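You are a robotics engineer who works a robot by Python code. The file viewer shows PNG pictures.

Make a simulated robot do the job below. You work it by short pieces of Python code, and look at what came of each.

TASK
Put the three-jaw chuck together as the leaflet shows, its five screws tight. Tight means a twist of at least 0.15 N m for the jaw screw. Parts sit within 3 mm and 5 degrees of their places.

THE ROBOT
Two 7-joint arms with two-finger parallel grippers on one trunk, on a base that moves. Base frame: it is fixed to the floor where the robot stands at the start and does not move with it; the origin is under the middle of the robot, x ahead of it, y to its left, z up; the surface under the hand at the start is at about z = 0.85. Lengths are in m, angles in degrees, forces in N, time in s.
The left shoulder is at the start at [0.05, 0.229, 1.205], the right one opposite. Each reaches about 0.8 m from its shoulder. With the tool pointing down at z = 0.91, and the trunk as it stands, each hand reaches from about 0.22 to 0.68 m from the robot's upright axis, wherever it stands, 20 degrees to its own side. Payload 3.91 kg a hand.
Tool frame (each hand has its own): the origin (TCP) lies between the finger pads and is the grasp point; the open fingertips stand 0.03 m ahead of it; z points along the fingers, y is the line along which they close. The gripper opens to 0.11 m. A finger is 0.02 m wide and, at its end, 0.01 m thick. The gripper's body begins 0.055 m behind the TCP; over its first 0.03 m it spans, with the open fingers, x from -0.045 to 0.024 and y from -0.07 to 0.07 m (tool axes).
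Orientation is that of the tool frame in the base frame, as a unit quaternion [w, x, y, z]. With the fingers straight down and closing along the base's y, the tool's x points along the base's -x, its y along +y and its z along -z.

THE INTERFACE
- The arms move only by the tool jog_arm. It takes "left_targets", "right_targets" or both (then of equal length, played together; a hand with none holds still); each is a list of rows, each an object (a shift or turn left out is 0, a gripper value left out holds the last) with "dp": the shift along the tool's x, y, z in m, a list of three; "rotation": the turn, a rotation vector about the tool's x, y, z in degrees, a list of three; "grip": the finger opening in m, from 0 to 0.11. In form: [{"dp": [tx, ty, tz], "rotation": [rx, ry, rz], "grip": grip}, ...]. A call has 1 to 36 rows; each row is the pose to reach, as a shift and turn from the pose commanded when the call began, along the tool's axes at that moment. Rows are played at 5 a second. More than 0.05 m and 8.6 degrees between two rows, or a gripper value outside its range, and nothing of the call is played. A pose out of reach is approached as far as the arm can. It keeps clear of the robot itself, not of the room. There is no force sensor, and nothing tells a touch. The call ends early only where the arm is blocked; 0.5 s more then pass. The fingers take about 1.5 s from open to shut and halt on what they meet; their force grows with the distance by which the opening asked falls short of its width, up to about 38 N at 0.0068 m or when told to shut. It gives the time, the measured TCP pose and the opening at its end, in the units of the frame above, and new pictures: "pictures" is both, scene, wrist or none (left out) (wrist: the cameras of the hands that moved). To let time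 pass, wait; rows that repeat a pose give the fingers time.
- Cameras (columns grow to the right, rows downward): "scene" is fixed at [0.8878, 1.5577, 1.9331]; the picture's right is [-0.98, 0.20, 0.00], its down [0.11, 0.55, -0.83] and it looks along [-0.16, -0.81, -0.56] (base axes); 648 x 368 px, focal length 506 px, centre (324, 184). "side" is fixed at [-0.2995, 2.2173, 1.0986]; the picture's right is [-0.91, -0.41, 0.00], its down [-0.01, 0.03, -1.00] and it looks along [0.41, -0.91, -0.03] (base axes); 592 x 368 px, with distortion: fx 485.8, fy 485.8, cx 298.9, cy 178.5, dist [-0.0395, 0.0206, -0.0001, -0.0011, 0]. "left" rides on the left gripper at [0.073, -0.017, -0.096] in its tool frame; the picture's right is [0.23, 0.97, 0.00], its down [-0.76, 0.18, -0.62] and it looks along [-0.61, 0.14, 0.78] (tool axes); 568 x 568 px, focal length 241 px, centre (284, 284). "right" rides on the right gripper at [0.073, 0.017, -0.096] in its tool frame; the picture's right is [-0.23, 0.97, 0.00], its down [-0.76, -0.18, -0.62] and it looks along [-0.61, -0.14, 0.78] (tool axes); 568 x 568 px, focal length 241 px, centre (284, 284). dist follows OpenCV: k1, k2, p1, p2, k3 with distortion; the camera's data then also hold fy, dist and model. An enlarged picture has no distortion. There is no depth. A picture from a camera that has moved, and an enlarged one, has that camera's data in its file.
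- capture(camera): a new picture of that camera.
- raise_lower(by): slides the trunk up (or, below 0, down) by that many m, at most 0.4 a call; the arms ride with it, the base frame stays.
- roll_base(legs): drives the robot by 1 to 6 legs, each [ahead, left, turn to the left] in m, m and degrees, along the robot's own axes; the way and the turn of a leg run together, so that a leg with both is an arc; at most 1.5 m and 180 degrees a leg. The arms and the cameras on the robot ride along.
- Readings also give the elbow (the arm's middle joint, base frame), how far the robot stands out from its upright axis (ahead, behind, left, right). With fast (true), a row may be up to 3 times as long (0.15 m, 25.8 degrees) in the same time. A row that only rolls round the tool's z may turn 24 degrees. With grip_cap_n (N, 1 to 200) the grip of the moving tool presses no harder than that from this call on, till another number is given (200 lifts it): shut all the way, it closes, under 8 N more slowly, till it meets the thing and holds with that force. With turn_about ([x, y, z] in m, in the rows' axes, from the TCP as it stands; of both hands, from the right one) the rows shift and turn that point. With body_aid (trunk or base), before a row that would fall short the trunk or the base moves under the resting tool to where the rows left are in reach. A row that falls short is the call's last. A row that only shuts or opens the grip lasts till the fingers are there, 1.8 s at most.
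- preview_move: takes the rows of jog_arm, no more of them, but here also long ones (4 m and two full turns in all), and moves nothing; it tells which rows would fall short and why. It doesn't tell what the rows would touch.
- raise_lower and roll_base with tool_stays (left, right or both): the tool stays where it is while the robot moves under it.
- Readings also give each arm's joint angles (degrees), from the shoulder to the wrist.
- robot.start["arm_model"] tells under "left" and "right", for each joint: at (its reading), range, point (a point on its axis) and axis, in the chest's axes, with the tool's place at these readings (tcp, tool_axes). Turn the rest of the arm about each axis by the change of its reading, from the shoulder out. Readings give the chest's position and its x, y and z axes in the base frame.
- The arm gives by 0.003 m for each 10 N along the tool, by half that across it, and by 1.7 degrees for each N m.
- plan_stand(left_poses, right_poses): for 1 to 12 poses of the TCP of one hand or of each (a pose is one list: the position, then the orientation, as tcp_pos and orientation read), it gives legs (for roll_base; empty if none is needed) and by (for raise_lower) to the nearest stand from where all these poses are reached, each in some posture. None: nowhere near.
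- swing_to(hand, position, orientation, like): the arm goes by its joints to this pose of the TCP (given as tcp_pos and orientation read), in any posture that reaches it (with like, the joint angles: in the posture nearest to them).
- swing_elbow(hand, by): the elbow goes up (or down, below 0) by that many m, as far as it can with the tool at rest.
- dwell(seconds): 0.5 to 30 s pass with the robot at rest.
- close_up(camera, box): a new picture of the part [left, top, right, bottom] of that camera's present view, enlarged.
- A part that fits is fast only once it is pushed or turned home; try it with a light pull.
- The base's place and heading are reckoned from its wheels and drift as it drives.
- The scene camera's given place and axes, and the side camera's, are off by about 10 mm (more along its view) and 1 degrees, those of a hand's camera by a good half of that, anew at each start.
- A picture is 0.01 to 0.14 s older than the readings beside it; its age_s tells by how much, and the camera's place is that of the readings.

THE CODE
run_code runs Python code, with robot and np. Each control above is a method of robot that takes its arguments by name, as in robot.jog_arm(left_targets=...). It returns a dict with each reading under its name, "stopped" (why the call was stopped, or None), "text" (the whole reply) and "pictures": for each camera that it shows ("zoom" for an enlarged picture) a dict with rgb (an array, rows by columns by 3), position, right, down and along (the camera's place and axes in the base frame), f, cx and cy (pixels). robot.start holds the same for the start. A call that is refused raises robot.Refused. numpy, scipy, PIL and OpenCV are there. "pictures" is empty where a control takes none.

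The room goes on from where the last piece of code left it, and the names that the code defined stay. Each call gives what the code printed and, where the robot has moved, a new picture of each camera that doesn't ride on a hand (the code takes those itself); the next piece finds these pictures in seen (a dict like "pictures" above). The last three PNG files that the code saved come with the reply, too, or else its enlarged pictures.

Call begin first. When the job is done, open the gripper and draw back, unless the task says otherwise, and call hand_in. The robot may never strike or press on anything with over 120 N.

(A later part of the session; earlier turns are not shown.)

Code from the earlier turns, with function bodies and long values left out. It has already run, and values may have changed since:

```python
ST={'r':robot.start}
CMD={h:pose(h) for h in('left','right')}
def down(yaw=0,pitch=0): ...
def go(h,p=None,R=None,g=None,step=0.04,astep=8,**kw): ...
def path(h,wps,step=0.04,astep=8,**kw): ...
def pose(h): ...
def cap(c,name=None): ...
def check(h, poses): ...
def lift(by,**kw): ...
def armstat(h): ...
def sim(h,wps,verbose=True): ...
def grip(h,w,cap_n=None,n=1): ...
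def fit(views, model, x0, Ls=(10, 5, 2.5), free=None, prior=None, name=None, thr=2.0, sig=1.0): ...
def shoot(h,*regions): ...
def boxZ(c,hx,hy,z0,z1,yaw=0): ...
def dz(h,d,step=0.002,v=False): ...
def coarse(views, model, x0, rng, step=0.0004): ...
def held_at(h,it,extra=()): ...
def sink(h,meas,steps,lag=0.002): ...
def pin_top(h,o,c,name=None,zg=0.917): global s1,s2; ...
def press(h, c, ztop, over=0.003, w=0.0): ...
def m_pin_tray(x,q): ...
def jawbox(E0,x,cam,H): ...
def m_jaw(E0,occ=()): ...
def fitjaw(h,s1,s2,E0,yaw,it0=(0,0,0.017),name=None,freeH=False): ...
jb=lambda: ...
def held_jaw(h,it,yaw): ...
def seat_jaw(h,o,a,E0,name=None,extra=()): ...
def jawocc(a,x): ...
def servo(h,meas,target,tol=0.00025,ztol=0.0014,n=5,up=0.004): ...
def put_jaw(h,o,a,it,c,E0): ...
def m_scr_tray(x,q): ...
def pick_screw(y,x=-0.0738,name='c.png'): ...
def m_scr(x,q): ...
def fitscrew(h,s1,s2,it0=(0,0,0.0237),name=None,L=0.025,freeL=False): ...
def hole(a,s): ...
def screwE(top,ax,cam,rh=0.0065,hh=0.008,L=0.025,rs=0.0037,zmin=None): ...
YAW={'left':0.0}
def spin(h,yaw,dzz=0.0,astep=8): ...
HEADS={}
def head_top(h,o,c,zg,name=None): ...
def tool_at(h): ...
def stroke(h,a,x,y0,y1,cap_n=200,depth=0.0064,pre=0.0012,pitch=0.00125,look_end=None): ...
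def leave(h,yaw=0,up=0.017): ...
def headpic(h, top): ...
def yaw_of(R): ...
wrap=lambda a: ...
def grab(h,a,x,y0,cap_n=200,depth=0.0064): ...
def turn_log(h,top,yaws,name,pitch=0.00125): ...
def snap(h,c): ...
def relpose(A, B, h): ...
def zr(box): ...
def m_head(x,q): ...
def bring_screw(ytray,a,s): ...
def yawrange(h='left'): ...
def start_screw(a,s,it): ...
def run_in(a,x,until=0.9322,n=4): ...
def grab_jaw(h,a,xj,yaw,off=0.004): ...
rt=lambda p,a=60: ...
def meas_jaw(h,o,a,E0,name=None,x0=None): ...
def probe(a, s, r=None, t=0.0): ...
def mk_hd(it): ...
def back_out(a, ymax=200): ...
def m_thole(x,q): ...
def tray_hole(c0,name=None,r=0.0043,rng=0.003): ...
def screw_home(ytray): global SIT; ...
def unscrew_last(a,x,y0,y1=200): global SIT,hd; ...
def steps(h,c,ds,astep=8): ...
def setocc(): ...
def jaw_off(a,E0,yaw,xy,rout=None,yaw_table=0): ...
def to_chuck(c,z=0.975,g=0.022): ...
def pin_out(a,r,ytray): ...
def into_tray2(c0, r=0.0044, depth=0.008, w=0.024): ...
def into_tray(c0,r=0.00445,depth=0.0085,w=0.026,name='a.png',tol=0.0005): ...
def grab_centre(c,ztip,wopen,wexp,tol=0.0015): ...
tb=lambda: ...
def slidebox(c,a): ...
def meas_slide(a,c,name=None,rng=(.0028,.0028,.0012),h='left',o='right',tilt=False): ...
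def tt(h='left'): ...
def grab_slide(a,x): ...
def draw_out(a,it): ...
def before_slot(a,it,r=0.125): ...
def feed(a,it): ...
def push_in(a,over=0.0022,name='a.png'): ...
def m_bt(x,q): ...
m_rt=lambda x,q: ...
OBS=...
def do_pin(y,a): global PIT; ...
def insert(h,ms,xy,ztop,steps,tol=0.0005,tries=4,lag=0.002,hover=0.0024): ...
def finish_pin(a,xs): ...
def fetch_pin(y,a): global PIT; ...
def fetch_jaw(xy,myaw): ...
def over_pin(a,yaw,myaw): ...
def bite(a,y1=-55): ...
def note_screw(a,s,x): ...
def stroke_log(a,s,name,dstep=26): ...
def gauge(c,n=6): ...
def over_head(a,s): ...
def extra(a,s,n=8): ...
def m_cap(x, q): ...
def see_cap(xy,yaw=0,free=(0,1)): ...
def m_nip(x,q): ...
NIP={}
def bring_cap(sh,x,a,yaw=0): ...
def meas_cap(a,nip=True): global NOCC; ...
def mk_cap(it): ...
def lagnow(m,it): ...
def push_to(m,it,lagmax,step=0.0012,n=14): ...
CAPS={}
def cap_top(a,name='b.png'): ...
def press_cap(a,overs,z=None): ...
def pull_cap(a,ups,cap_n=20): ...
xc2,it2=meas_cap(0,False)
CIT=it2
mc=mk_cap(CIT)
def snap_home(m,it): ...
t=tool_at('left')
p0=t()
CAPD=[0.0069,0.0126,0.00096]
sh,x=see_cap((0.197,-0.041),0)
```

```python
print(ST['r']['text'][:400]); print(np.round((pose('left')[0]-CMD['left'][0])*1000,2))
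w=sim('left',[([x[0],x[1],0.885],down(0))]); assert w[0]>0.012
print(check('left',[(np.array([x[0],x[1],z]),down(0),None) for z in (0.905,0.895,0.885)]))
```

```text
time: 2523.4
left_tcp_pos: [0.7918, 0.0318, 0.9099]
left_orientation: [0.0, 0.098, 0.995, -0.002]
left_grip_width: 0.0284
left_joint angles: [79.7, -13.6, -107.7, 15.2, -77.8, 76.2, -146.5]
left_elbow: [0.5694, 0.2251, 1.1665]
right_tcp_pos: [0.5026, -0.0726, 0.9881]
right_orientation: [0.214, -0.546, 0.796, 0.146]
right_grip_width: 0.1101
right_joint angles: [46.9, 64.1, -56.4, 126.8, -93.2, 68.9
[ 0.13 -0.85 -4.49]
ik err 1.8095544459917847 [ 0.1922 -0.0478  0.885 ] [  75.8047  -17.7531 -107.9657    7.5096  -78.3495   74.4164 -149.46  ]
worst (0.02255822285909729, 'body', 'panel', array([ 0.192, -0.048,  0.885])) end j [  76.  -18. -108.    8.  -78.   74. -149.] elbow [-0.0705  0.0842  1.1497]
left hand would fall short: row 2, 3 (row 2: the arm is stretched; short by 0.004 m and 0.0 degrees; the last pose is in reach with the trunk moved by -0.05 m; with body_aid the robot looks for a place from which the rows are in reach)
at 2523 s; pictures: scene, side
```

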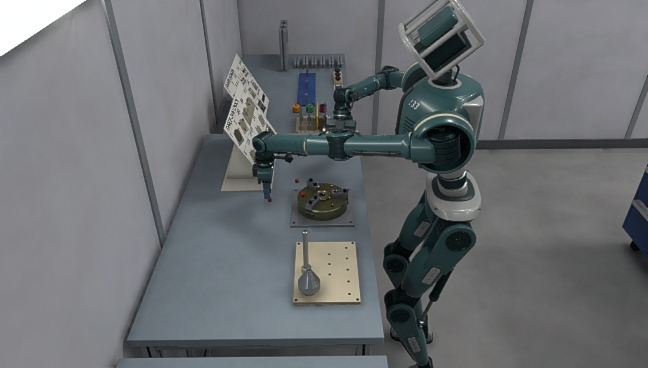

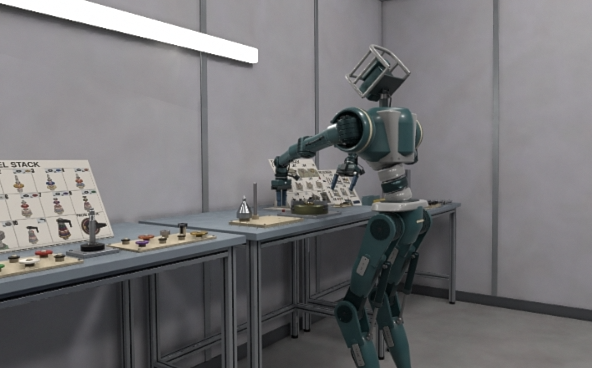

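```python
print(np.round((pose('right')[0]-CMD['right'][0])*1000,2))
```

```text
[-1.29 -0.88 -1.29]
at 2523 s; pictures: none, as the robot has not moved
```

```python
go('left',[0.185,-0.04,0.95],down(0),verbose=False)
lift(-0.05,tool_stays='both'); armstat('left'); armstat('right')
go('right',*OBS[60],verbose=False)
def see_cap2(xy,yaw=0):
    wp=[([xy[0],xy[1],0.95],down(yaw),0.028),([xy[0],xy[1],0.915],down(yaw))]
    w=sim('left',wp); assert w[0]>0.012
    path('left',wp,step=0.02,verbose=False); YAW['left']=yaw
    sh=shoot('left',([xy[0],xy[1],0.857],0.06))
    x0=coarse([sh[1]],m_cap,np.r_[xy,0.862,0,0,CAPD],(.008,.008,0),0.0004)
    x,e,n=fit([sh[1]],m_cap,x0,Ls=(8,4),free=[0,1],name='c.png'); print('   cap',np.round(x[:3]*1000,2),round(e,2),n); return sh,x
sh,x=see_cap2((0.192,-0.048))
print(np.round((pose('left')[0]-CMD['left'][0])*1000,2),np.round((pose('right')[0]-CMD['right'][0])*1000,2))
w=sim('left',[([x[0],x[1],0.885],down(0))])
print(check('left',[(np.array([x[0],x[1],z]),down(0),None) for z in (0.905,0.895,0.885)]))
```

```text
None [-0.4092 -0.0046  1.1772] [0.644, 0.295, 0.295, 0.571]
shoulder [-0.3406  0.2196  1.1772] elbow [-0.0361  0.1581  1.1828] wrist [ 0.1855 -0.0401  1.138 ] [(0.058, 'body', 'panel'), (0.084, 'flange', 'panel'), (0.112, 'wrist', 'panel'), (0.115, 'body', 'rib')] chest z 1.1772070648518147
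shoulder [-0.3781 -0.2369  1.1772] elbow [-0.2747 -0.519   1.0982] wrist [-0.0833 -0.2942  1.1548] [(0.163, 'cam', 'table'), (0.174, 'body', 'table'), (0.181, 'body', 'chuck'), (0.191, 'flange', 'table')] chest z 1.1772070648518147
worst (0.03570368533997053, 'body', 'panel', array([ 0.192, -0.048,  0.915])) end j [  87.   -8. -109.   29.  -75.   79. -139.] elbow [-0.0433  0.1317  1.1575]
   cap [191.17 -47.54 862.  ] 0.58 78
[-1.45 -0.26  0.01] [0.33 0.65 1.41]
worst (0.021734143253541963, 'body', 'panel', array([ 0.191, -0.048,  0.885])) end j [  84.  -10. -109.   26.  -76.   77. -141.] elbow [-0.0474  0.1239  1.1388]
every row is in reach
at 2528 s; pictures: scene, side, c.png
```

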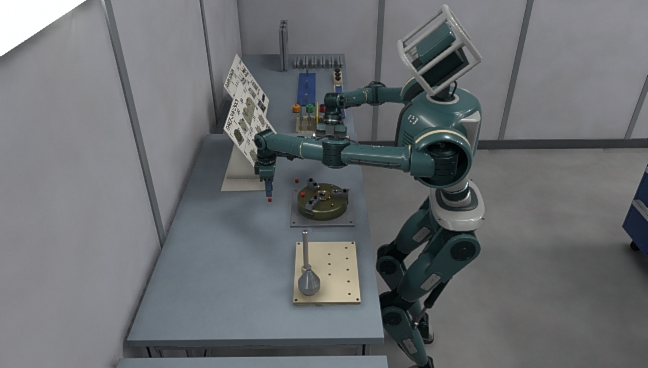

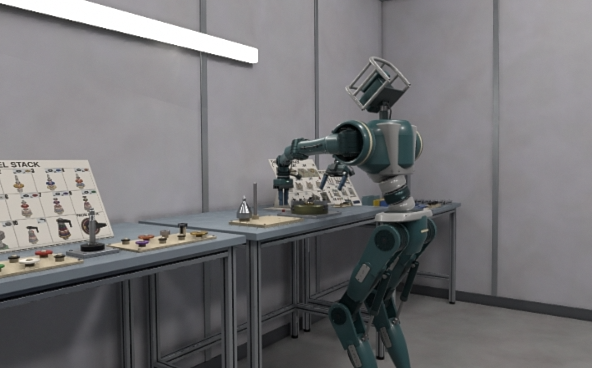

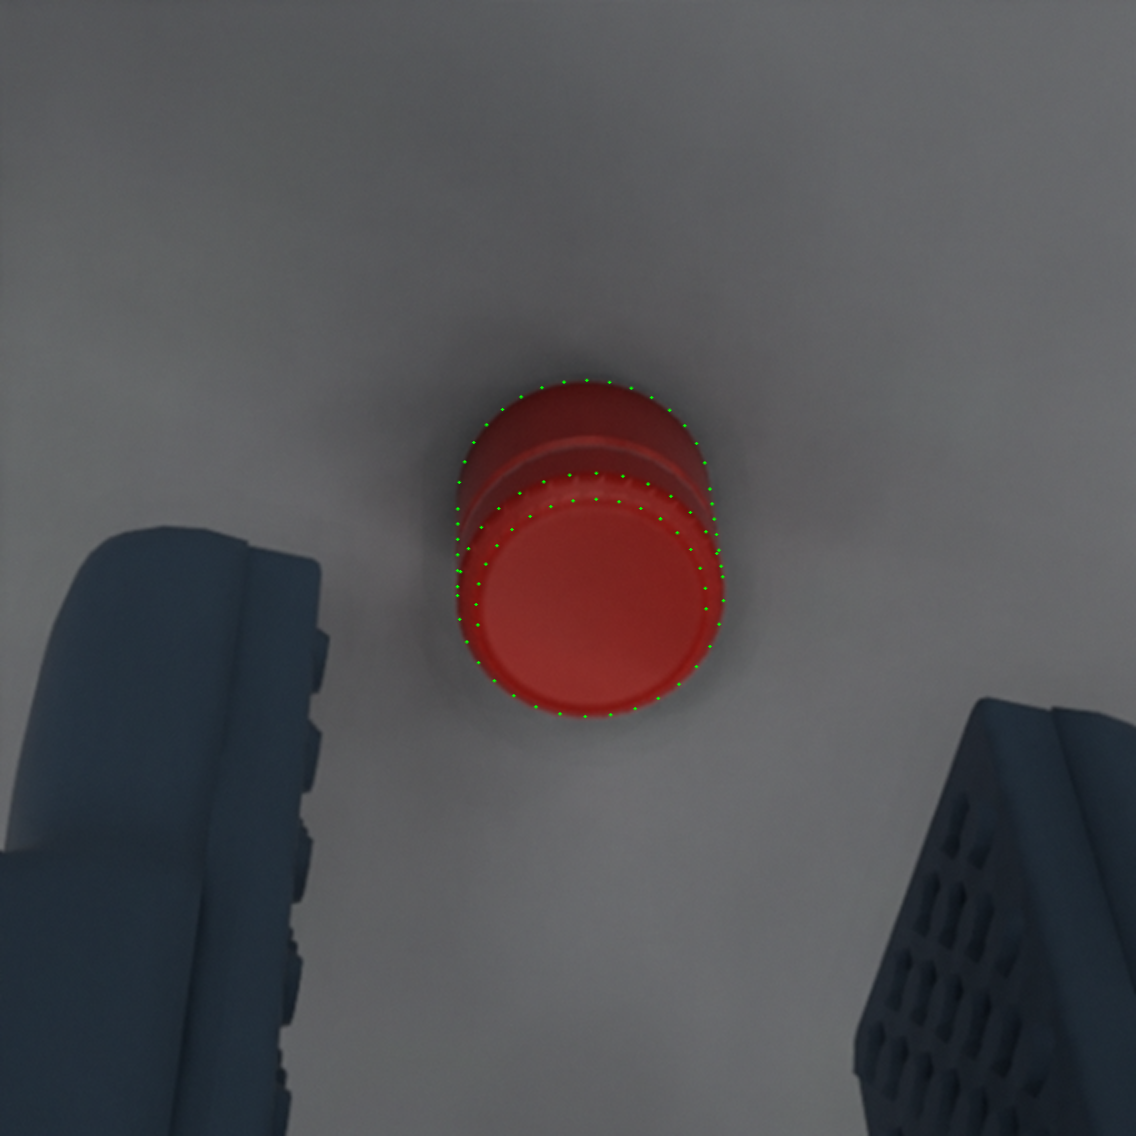

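```python
CAPD=[0.0069,0.0129,0.00096]
xc,CIT=bring_cap(sh,x,120,yaw=70)
```

```text
left grip 0.0133
worst (0.042468002795986726, 'body', 'panel', array([ 0.192, -0.047,  0.929])) end j [ 112.   30. -117.  118.  -80.   67.  -23.] elbow [-0.0683  0.3352  1.272 ]
   cap top [-33.42  59.32 933.83] [-0.5 -0.3] 0.43 82 bottom in tool [-0.54 -0.02 34.8 ]
   nipple [-33.75  58.51 910.9    3.45   1.  ] 0.24 107
at 2538 s; pictures: scene, side, a.png, b.png
```

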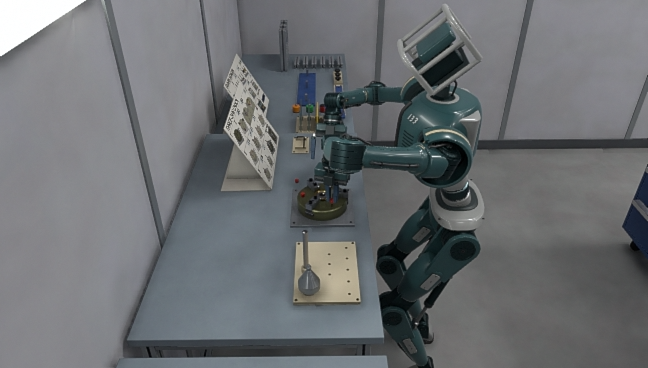

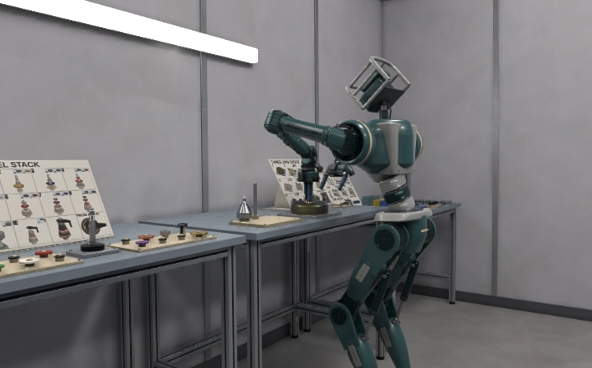

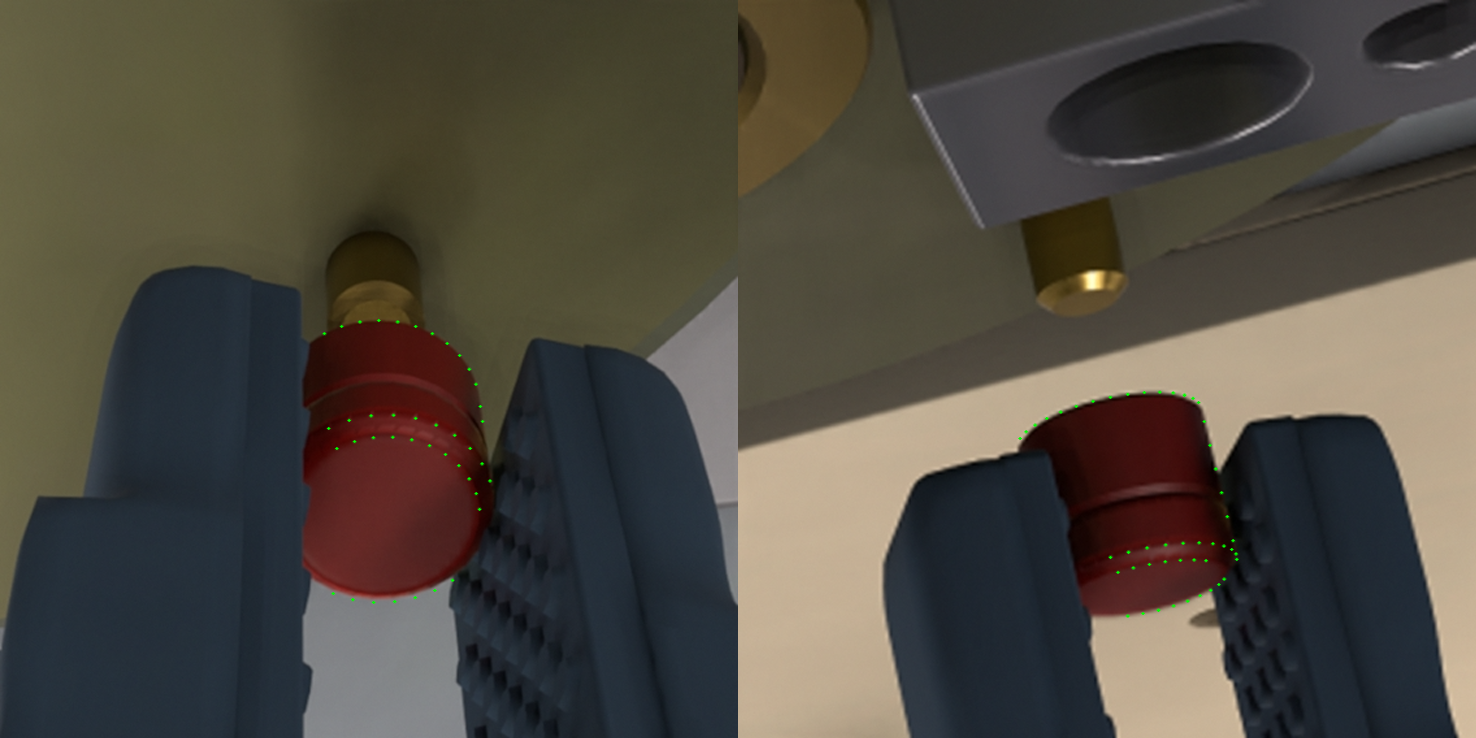

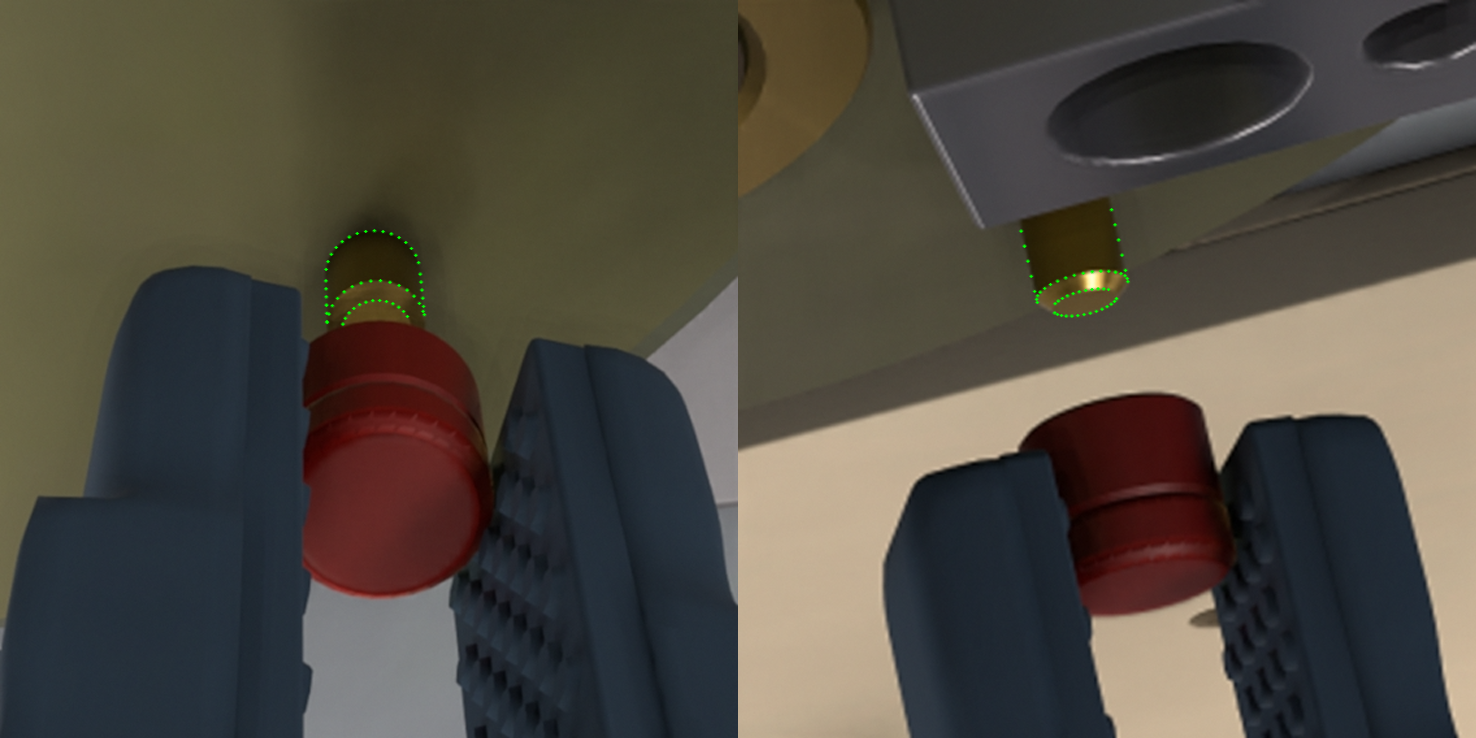

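```python
mc=mk_cap(CIT)
ok=insert('left',mc,NIP[120][:2],0.9109,[0.0025,0.0025],tol=0.0006,hover=0.002); print(ok)
if ok: snap_home(mc,CIT); x=cap_top(120)
```

```text
off mm [0.39 0.69 8.04]
   off mm [-0.77  0.89  0.31]
   off mm [ 0.52 -0.26  1.08]
   at [-33.15  59.17 911.88] lag 0.41
   at [-33.44  58.52 908.66] lag -0.31
True
   from [-33.45  58.53 908.65]
   home [-33.48  58.38 903.27] 9.2
   pressed [-33.48  58.18 902.26] 15.9
   eased [-33.67  58.43 903.19] 3.1
   pulled [-33.66  58.49 903.41] -0.2
left grip 0.0283
   cap 120 r,t,z [ 67.7   -0.06 916.87] [-0.6 -0.1] 0.38 129
at 2546 s; pictures: scene, side, b.png
```

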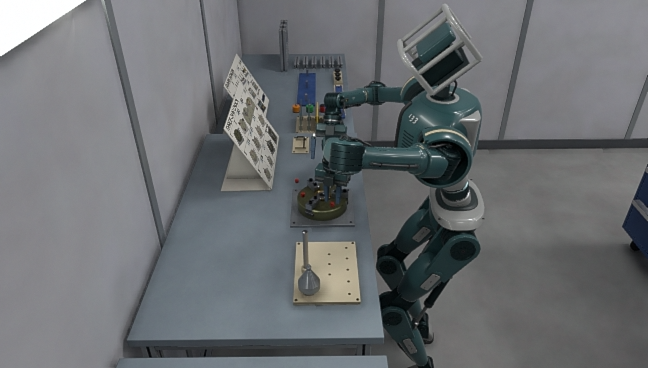

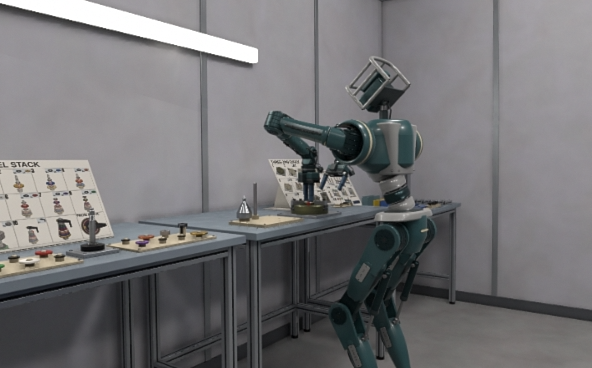

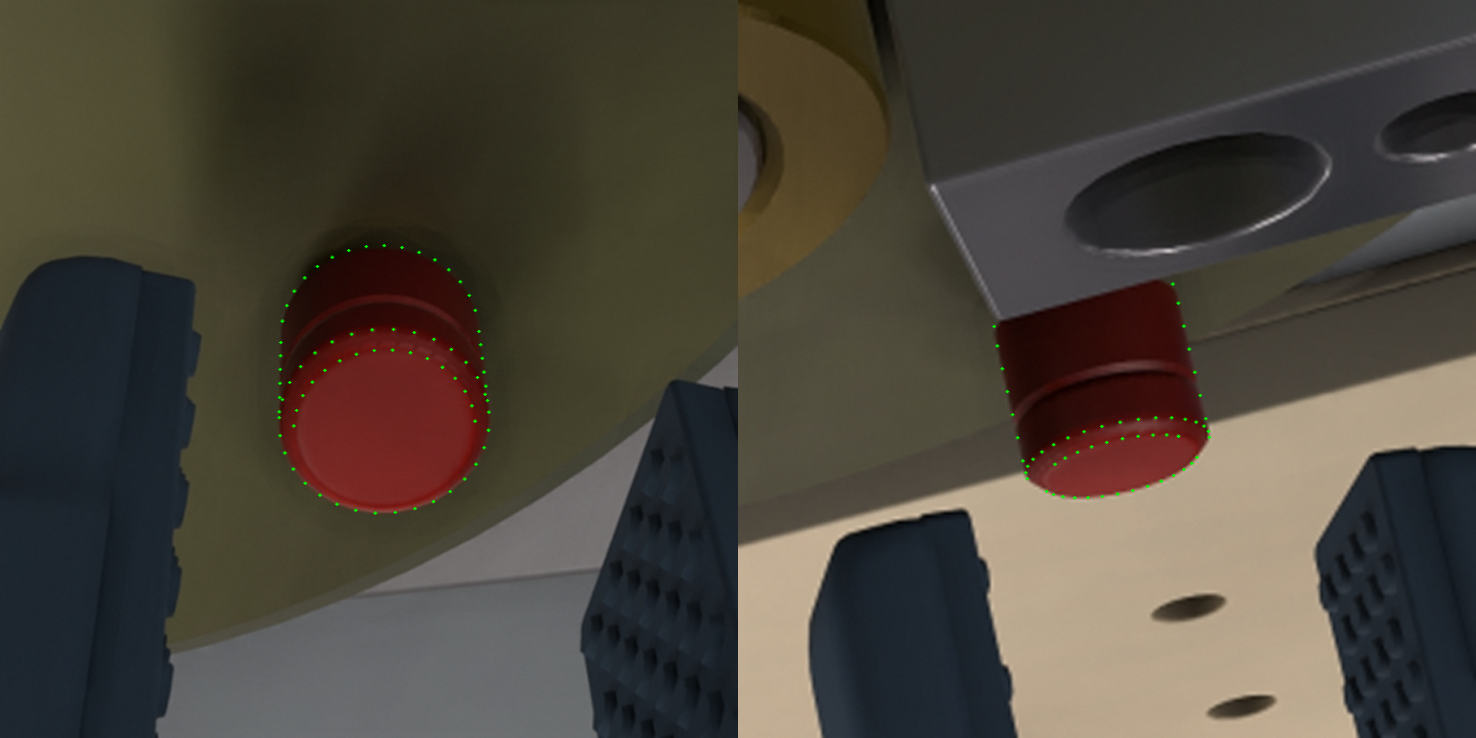

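```python
pull_cap(120,[0.0008,0.0008])
dz('left',-0.002); grip('left',0.028,None,2); dz('left',0.016,0.005); x=cap_top(120)
```

```text
off mm [1.12 0.07 0.6 ]
   off mm [ 0.77  0.03 -0.14]
   off mm [ 0.29  0.01 -0.56]
left grip 0.0135
   tool moved [ 0.01 -0.04  0.06] force about -2.5
   tool moved [ 0.02 -0.05  0.09] force about -5.0
left grip 0.0284
   cap 120 r,t,z [ 67.81  -0.17 916.84] [-0.9 -0. ] 0.41 131
at 2556 s; pictures: scene, side, b.png
```

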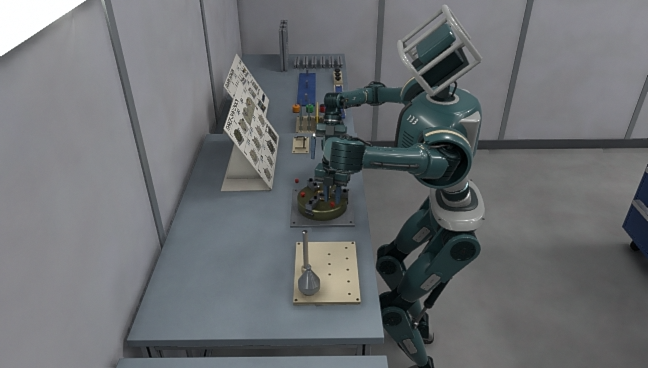

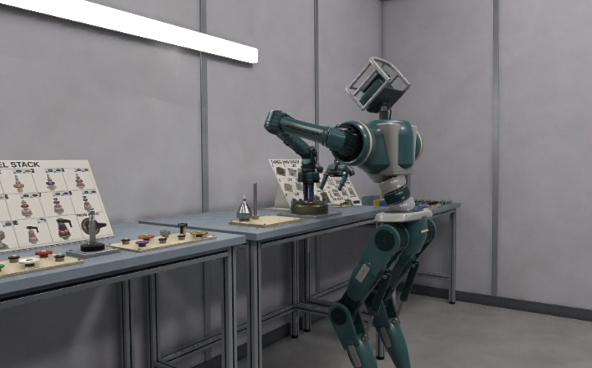

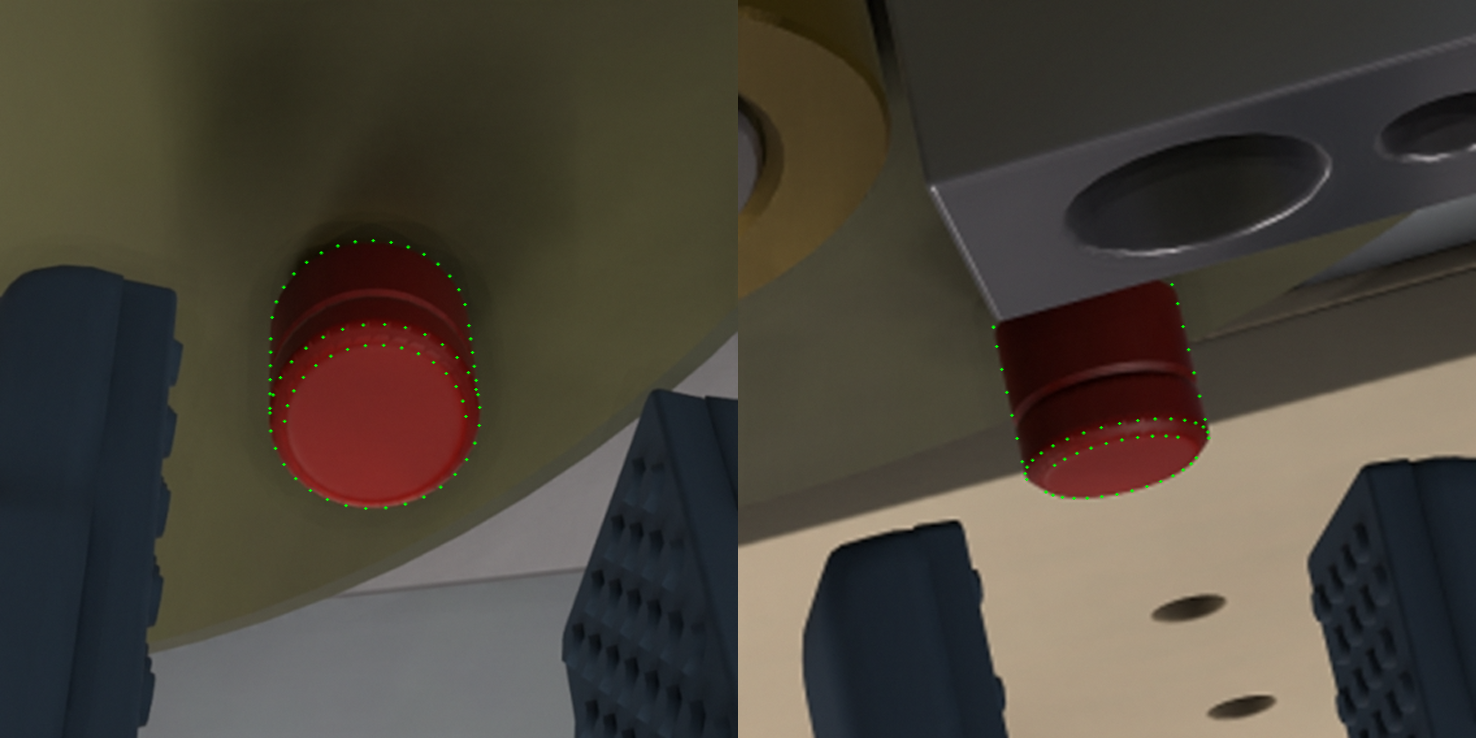

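```python
HEADS[('cap',120)]=boxZ(CAPS[120],.0069,.0069,.902,CAPS[120][2]); HEADS.pop(('cap',0))
go('right',*OBS[-60],verbose=False)
c=CAPS[0]; path('left',[(CMD['left'][0]*[1,1,0]+[0,0,0.98],down(70)),([c[0],c[1],0.98],down(45)),([c[0],c[1],0.956],down(45))],step=0.02,verbose=False); YAW['left']=45
x=cap_top(0,'a.png')
pull_cap(0,[0.0008,0.0008])
xc2,it2=meas_cap(0,False)
```

```text
cap 0 r,t,z [ 67.56   0.01 916.46] [-0.7  0.3] 0.61 134
   off mm [ 0.04 -0.06  0.79]
left grip 0.0133
   tool moved [-0.08  0.06 -0.02] force about -2.7
   tool moved [-0.09  0.07 -0.01] force about -5.4
   cap top [ 67.68   0.48 916.15] [-1.   0.1] 0.41 88 bottom in tool [ 0.    0.06 35.47]
at 2563 s; pictures: scene, side, a.png
```

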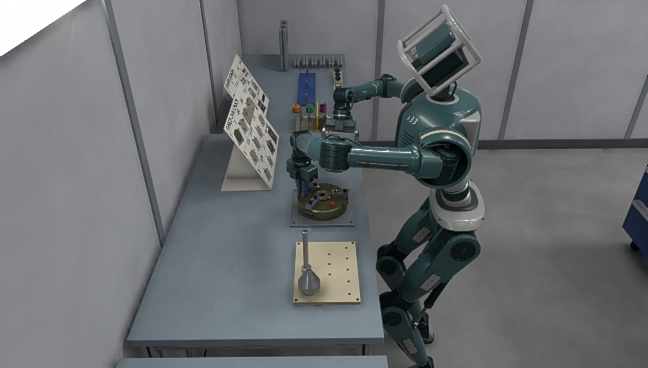

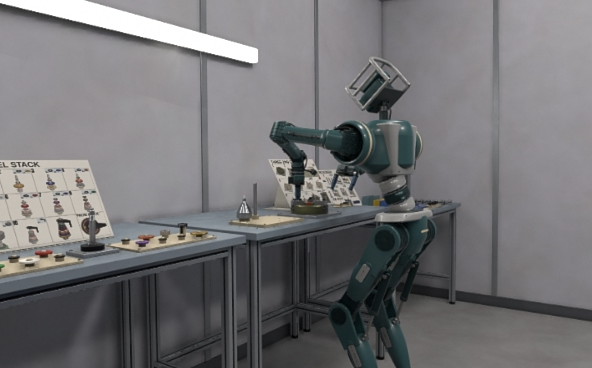

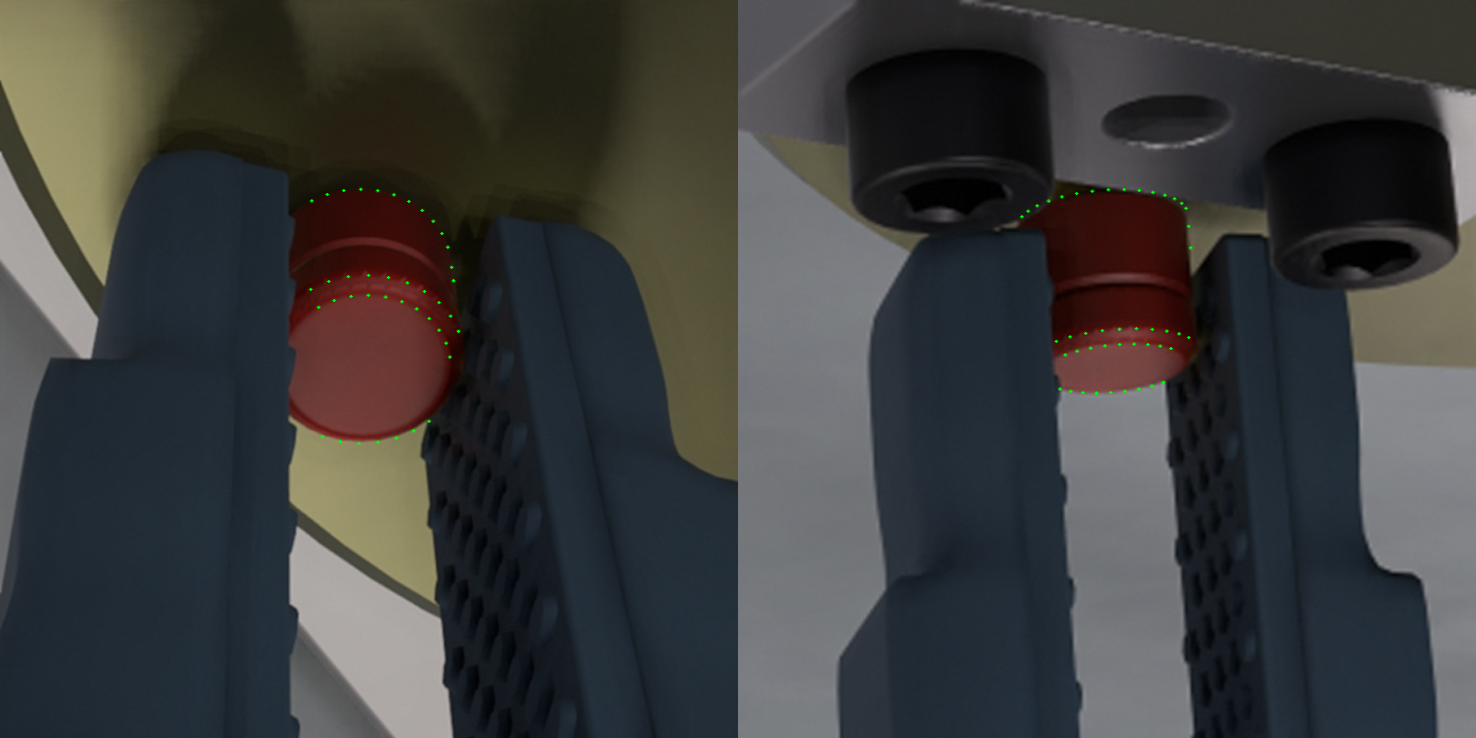

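```python
dz('left',-0.002); grip('left',0.028,None,2); dz('left',0.016,0.005); x=cap_top(0,None)
HEADS[('cap',0)]=boxZ(CAPS[0],.0069,.0069,.902,CAPS[0][2])
dz('left',0.035,0.012); spin('left',0,astep=15)
FAR=(OBS[-60][0]+[-0.015,-0.045,0.005],OBS[-60][1]); print(sim('right',[FAR])); go('right',*FAR,verbose=False)
wp=[([0.095,-0.165,0.995],down(0))]; w=sim('left',wp); assert w[0]>0.015
path('left',wp,step=0.03,verbose=False)
CAPD=[0.0069,0.0126,0.00096]
sh,x=see_cap2((0.095,-0.165))
w=sim('left',[([x[0],x[1],0.885],down(0))])
print(check('left',[(np.array([x[0],x[1],z]),down(0),None) for z in (0.905,0.895,0.885)]))
```

```text
left grip 0.0283
   cap 0 r,t,z [ 67.65   0.14 916.37] [-0.8  0.3] 0.82 136
worst (0.16543253708637332, 'cam', 'table', array([-0.072, -0.222,  0.992])) end j [ 50.  75. -50. 129. -80.  72. 144.] elbow [-0.3194 -0.5372  1.1267]
(0.16543253708637332, 'cam', 'table', array([-0.072, -0.222,  0.992]))
worst (0.12863214489997232, 'body', 'chuck', array([ 0.073, -0.028,  0.99 ])) end j [  93.  -15.  -96.   44.  -83.   88. -116.] elbow [-0.056   0.0948  1.1949]
worst (0.06808245502264046, 'body', 'chuck', array([ 0.095, -0.165,  0.915])) end j [  89.  -18. -108.   41.  -77.   78. -118.] elbow [-0.0595  0.0858  1.1652]
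   cap [  98.17 -171.08  862.  ] 0.4 64
worst (0.05252332226456412, 'body', 'chuck', array([ 0.098, -0.171,  0.885])) end j [  79.  -20.  -94.   34.  -96.   81. -121.] elbow [-0.0712  0.0729  1.1216]
every row is in reach
at 2572 s; pictures: scene, side, c.png
```

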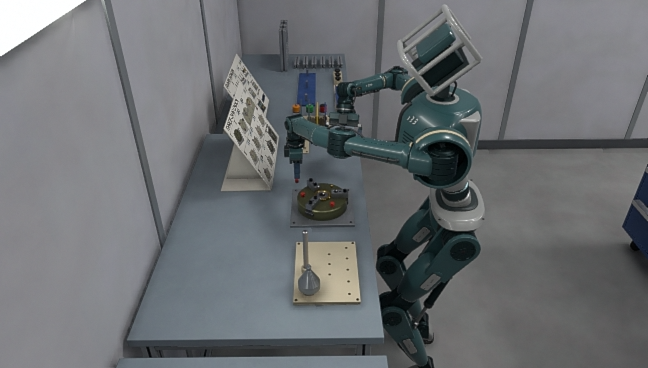

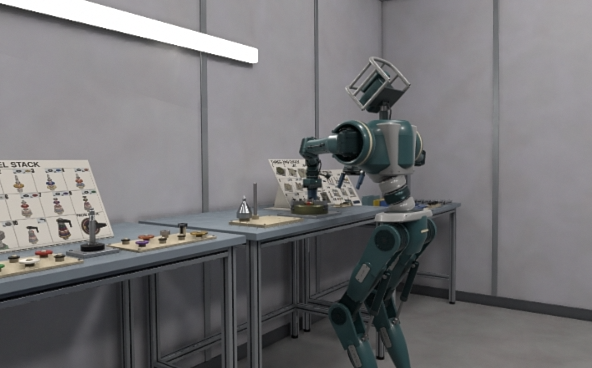

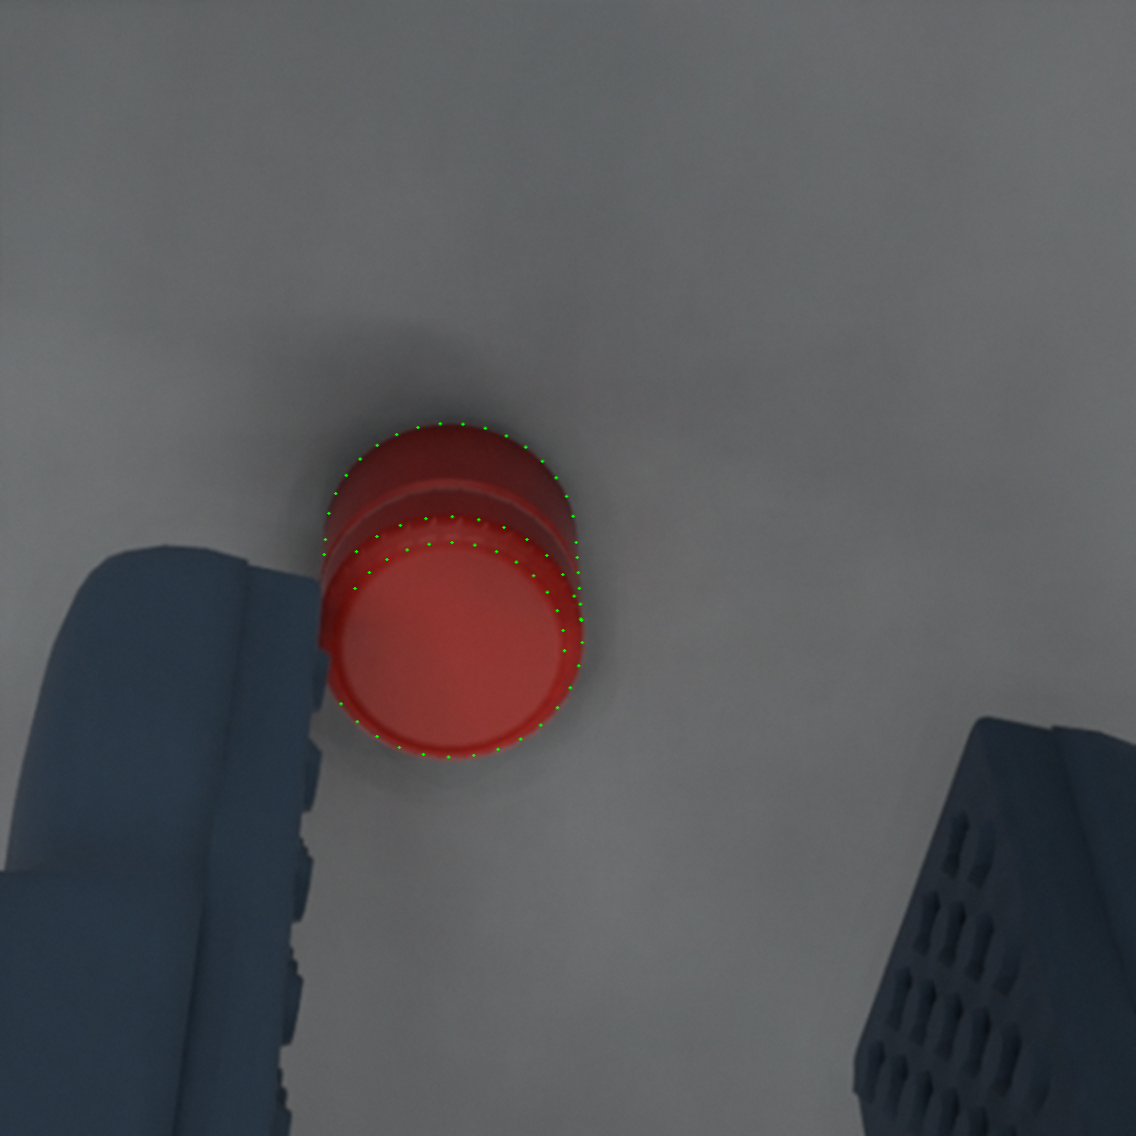

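```python
CAPD=[0.0069,0.0129,0.00096]
print(cap('right')['position'])
xc,CIT=bring_cap(sh,x,240,yaw=50)
```

```text
[-0.1134 -0.3446  1.0446]
left grip 0.0132
worst (0.08332379461916965, 'body', 'chuck', array([ 0.099, -0.171,  0.929])) end j [ 107.    9. -110.  102.  -77.   70.  -37.] elbow [-0.0396  0.2255  1.2588]
   cap top [-32.74 -55.09 934.04] [-0.2  0.3] 0.4 75 bottom in tool [-1.4   0.09 34.72]
   nipple [-33.79 -58.4  910.9    3.47   1.  ] 0.32 128
at 2580 s; pictures: scene, side, a.png, b.png
```

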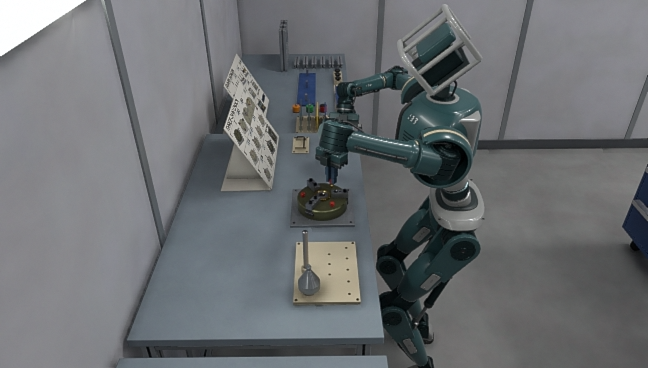

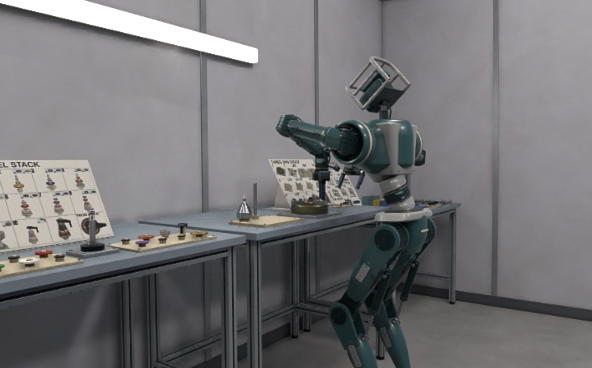

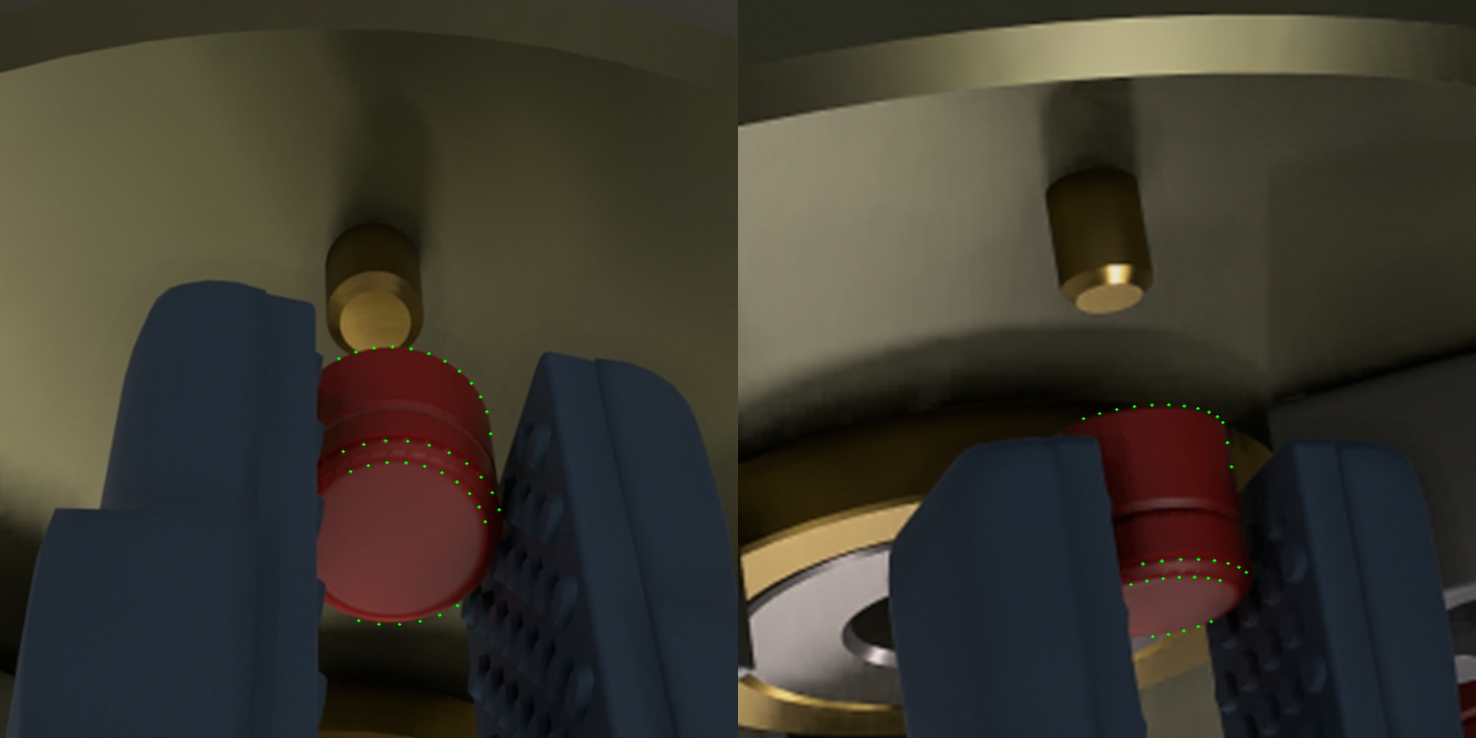

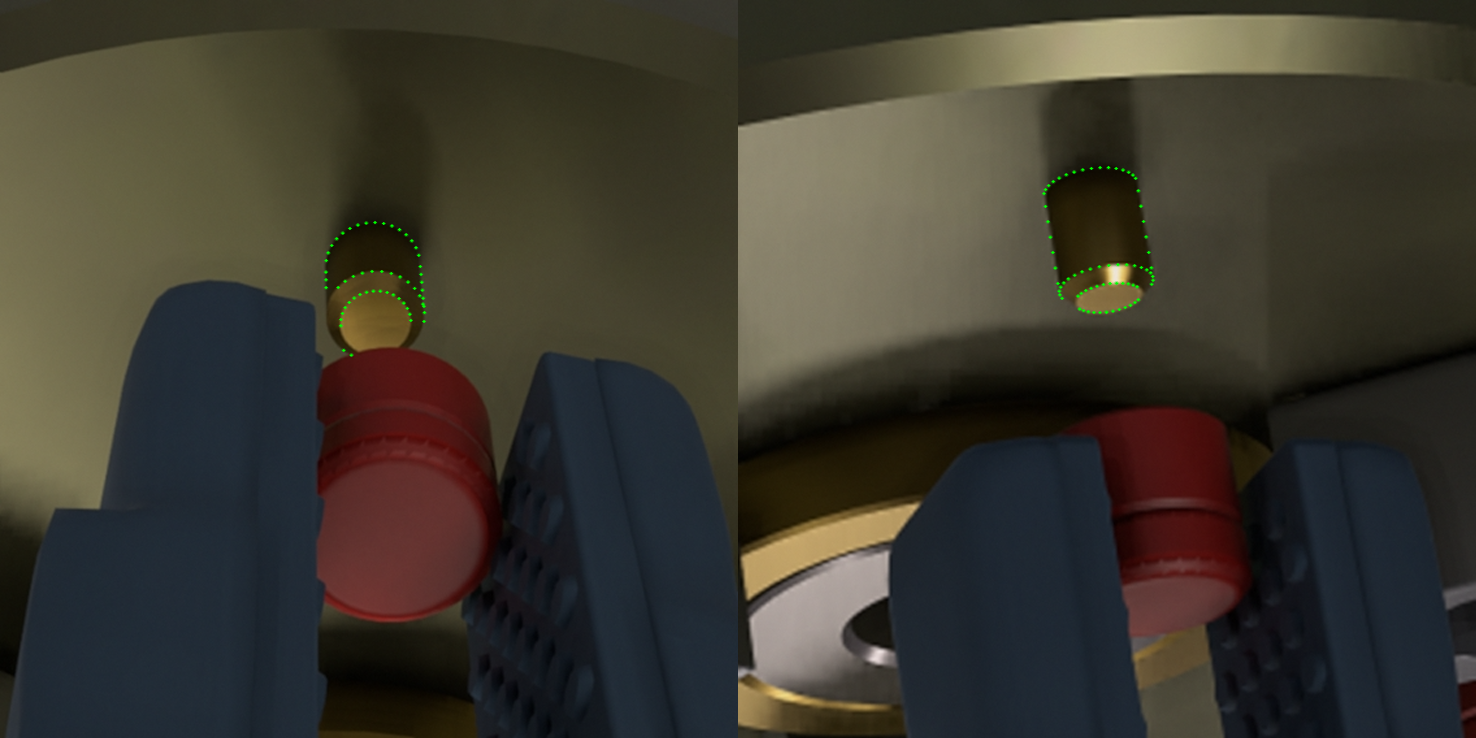

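```python
mc=mk_cap(CIT)
ok=insert('left',mc,NIP[240][:2],0.9109,[0.0025,0.0025],tol=0.0006,hover=0.002); print(ok)
if ok:
    snap_home(mc,CIT); x=cap_top(240,'a.png')
    pull_cap(240,[0.0008,0.0008])
    dz('left',-0.002); grip('left',0.028,None,2); dz('left',0.016,0.005); x=cap_top(240)
```

```text
off mm [0.97 3.24 8.25]
   off mm [-0.43 -0.86  0.61]
   off mm [-0.27 -0.61 -0.03]
   off mm [-0.24 -0.5   0.  ]
   at [-34.08 -58.91 910.45] lag 0.06
   at [-33.39 -58.14 907.43] lag -0.47
True
   from [-33.39 -58.13 907.43]
   home [-33.57 -58.12 903.16] 8.9
   pressed [-33.57 -58.12 902.58] 16.9
   eased [-33.66 -58.18 902.93] 1.2
   pulled [-33.73 -58.21 903.23] -1.8
left grip 0.0284
   cap 240 r,t,z [ 67.23  -0.09 916.97] [-0.9  0.2] 0.55 151
   off mm [0.94 0.3  0.15]
   off mm [-0.2   0.59 -0.55]
   off mm [-0.24  0.48  0.78]
left grip 0.0132
   tool moved [ 0.19 -0.7  -0.03] force about -2.8
   tool moved [ 0.19 -0.72 -0.02] force about -5.4
left grip 0.0283
   cap 240 r,t,z [ 67.3   -0.1  917.03] [-0.8  0. ] 0.52 151
at 2598 s; pictures: scene, side, a.png, b.png
```

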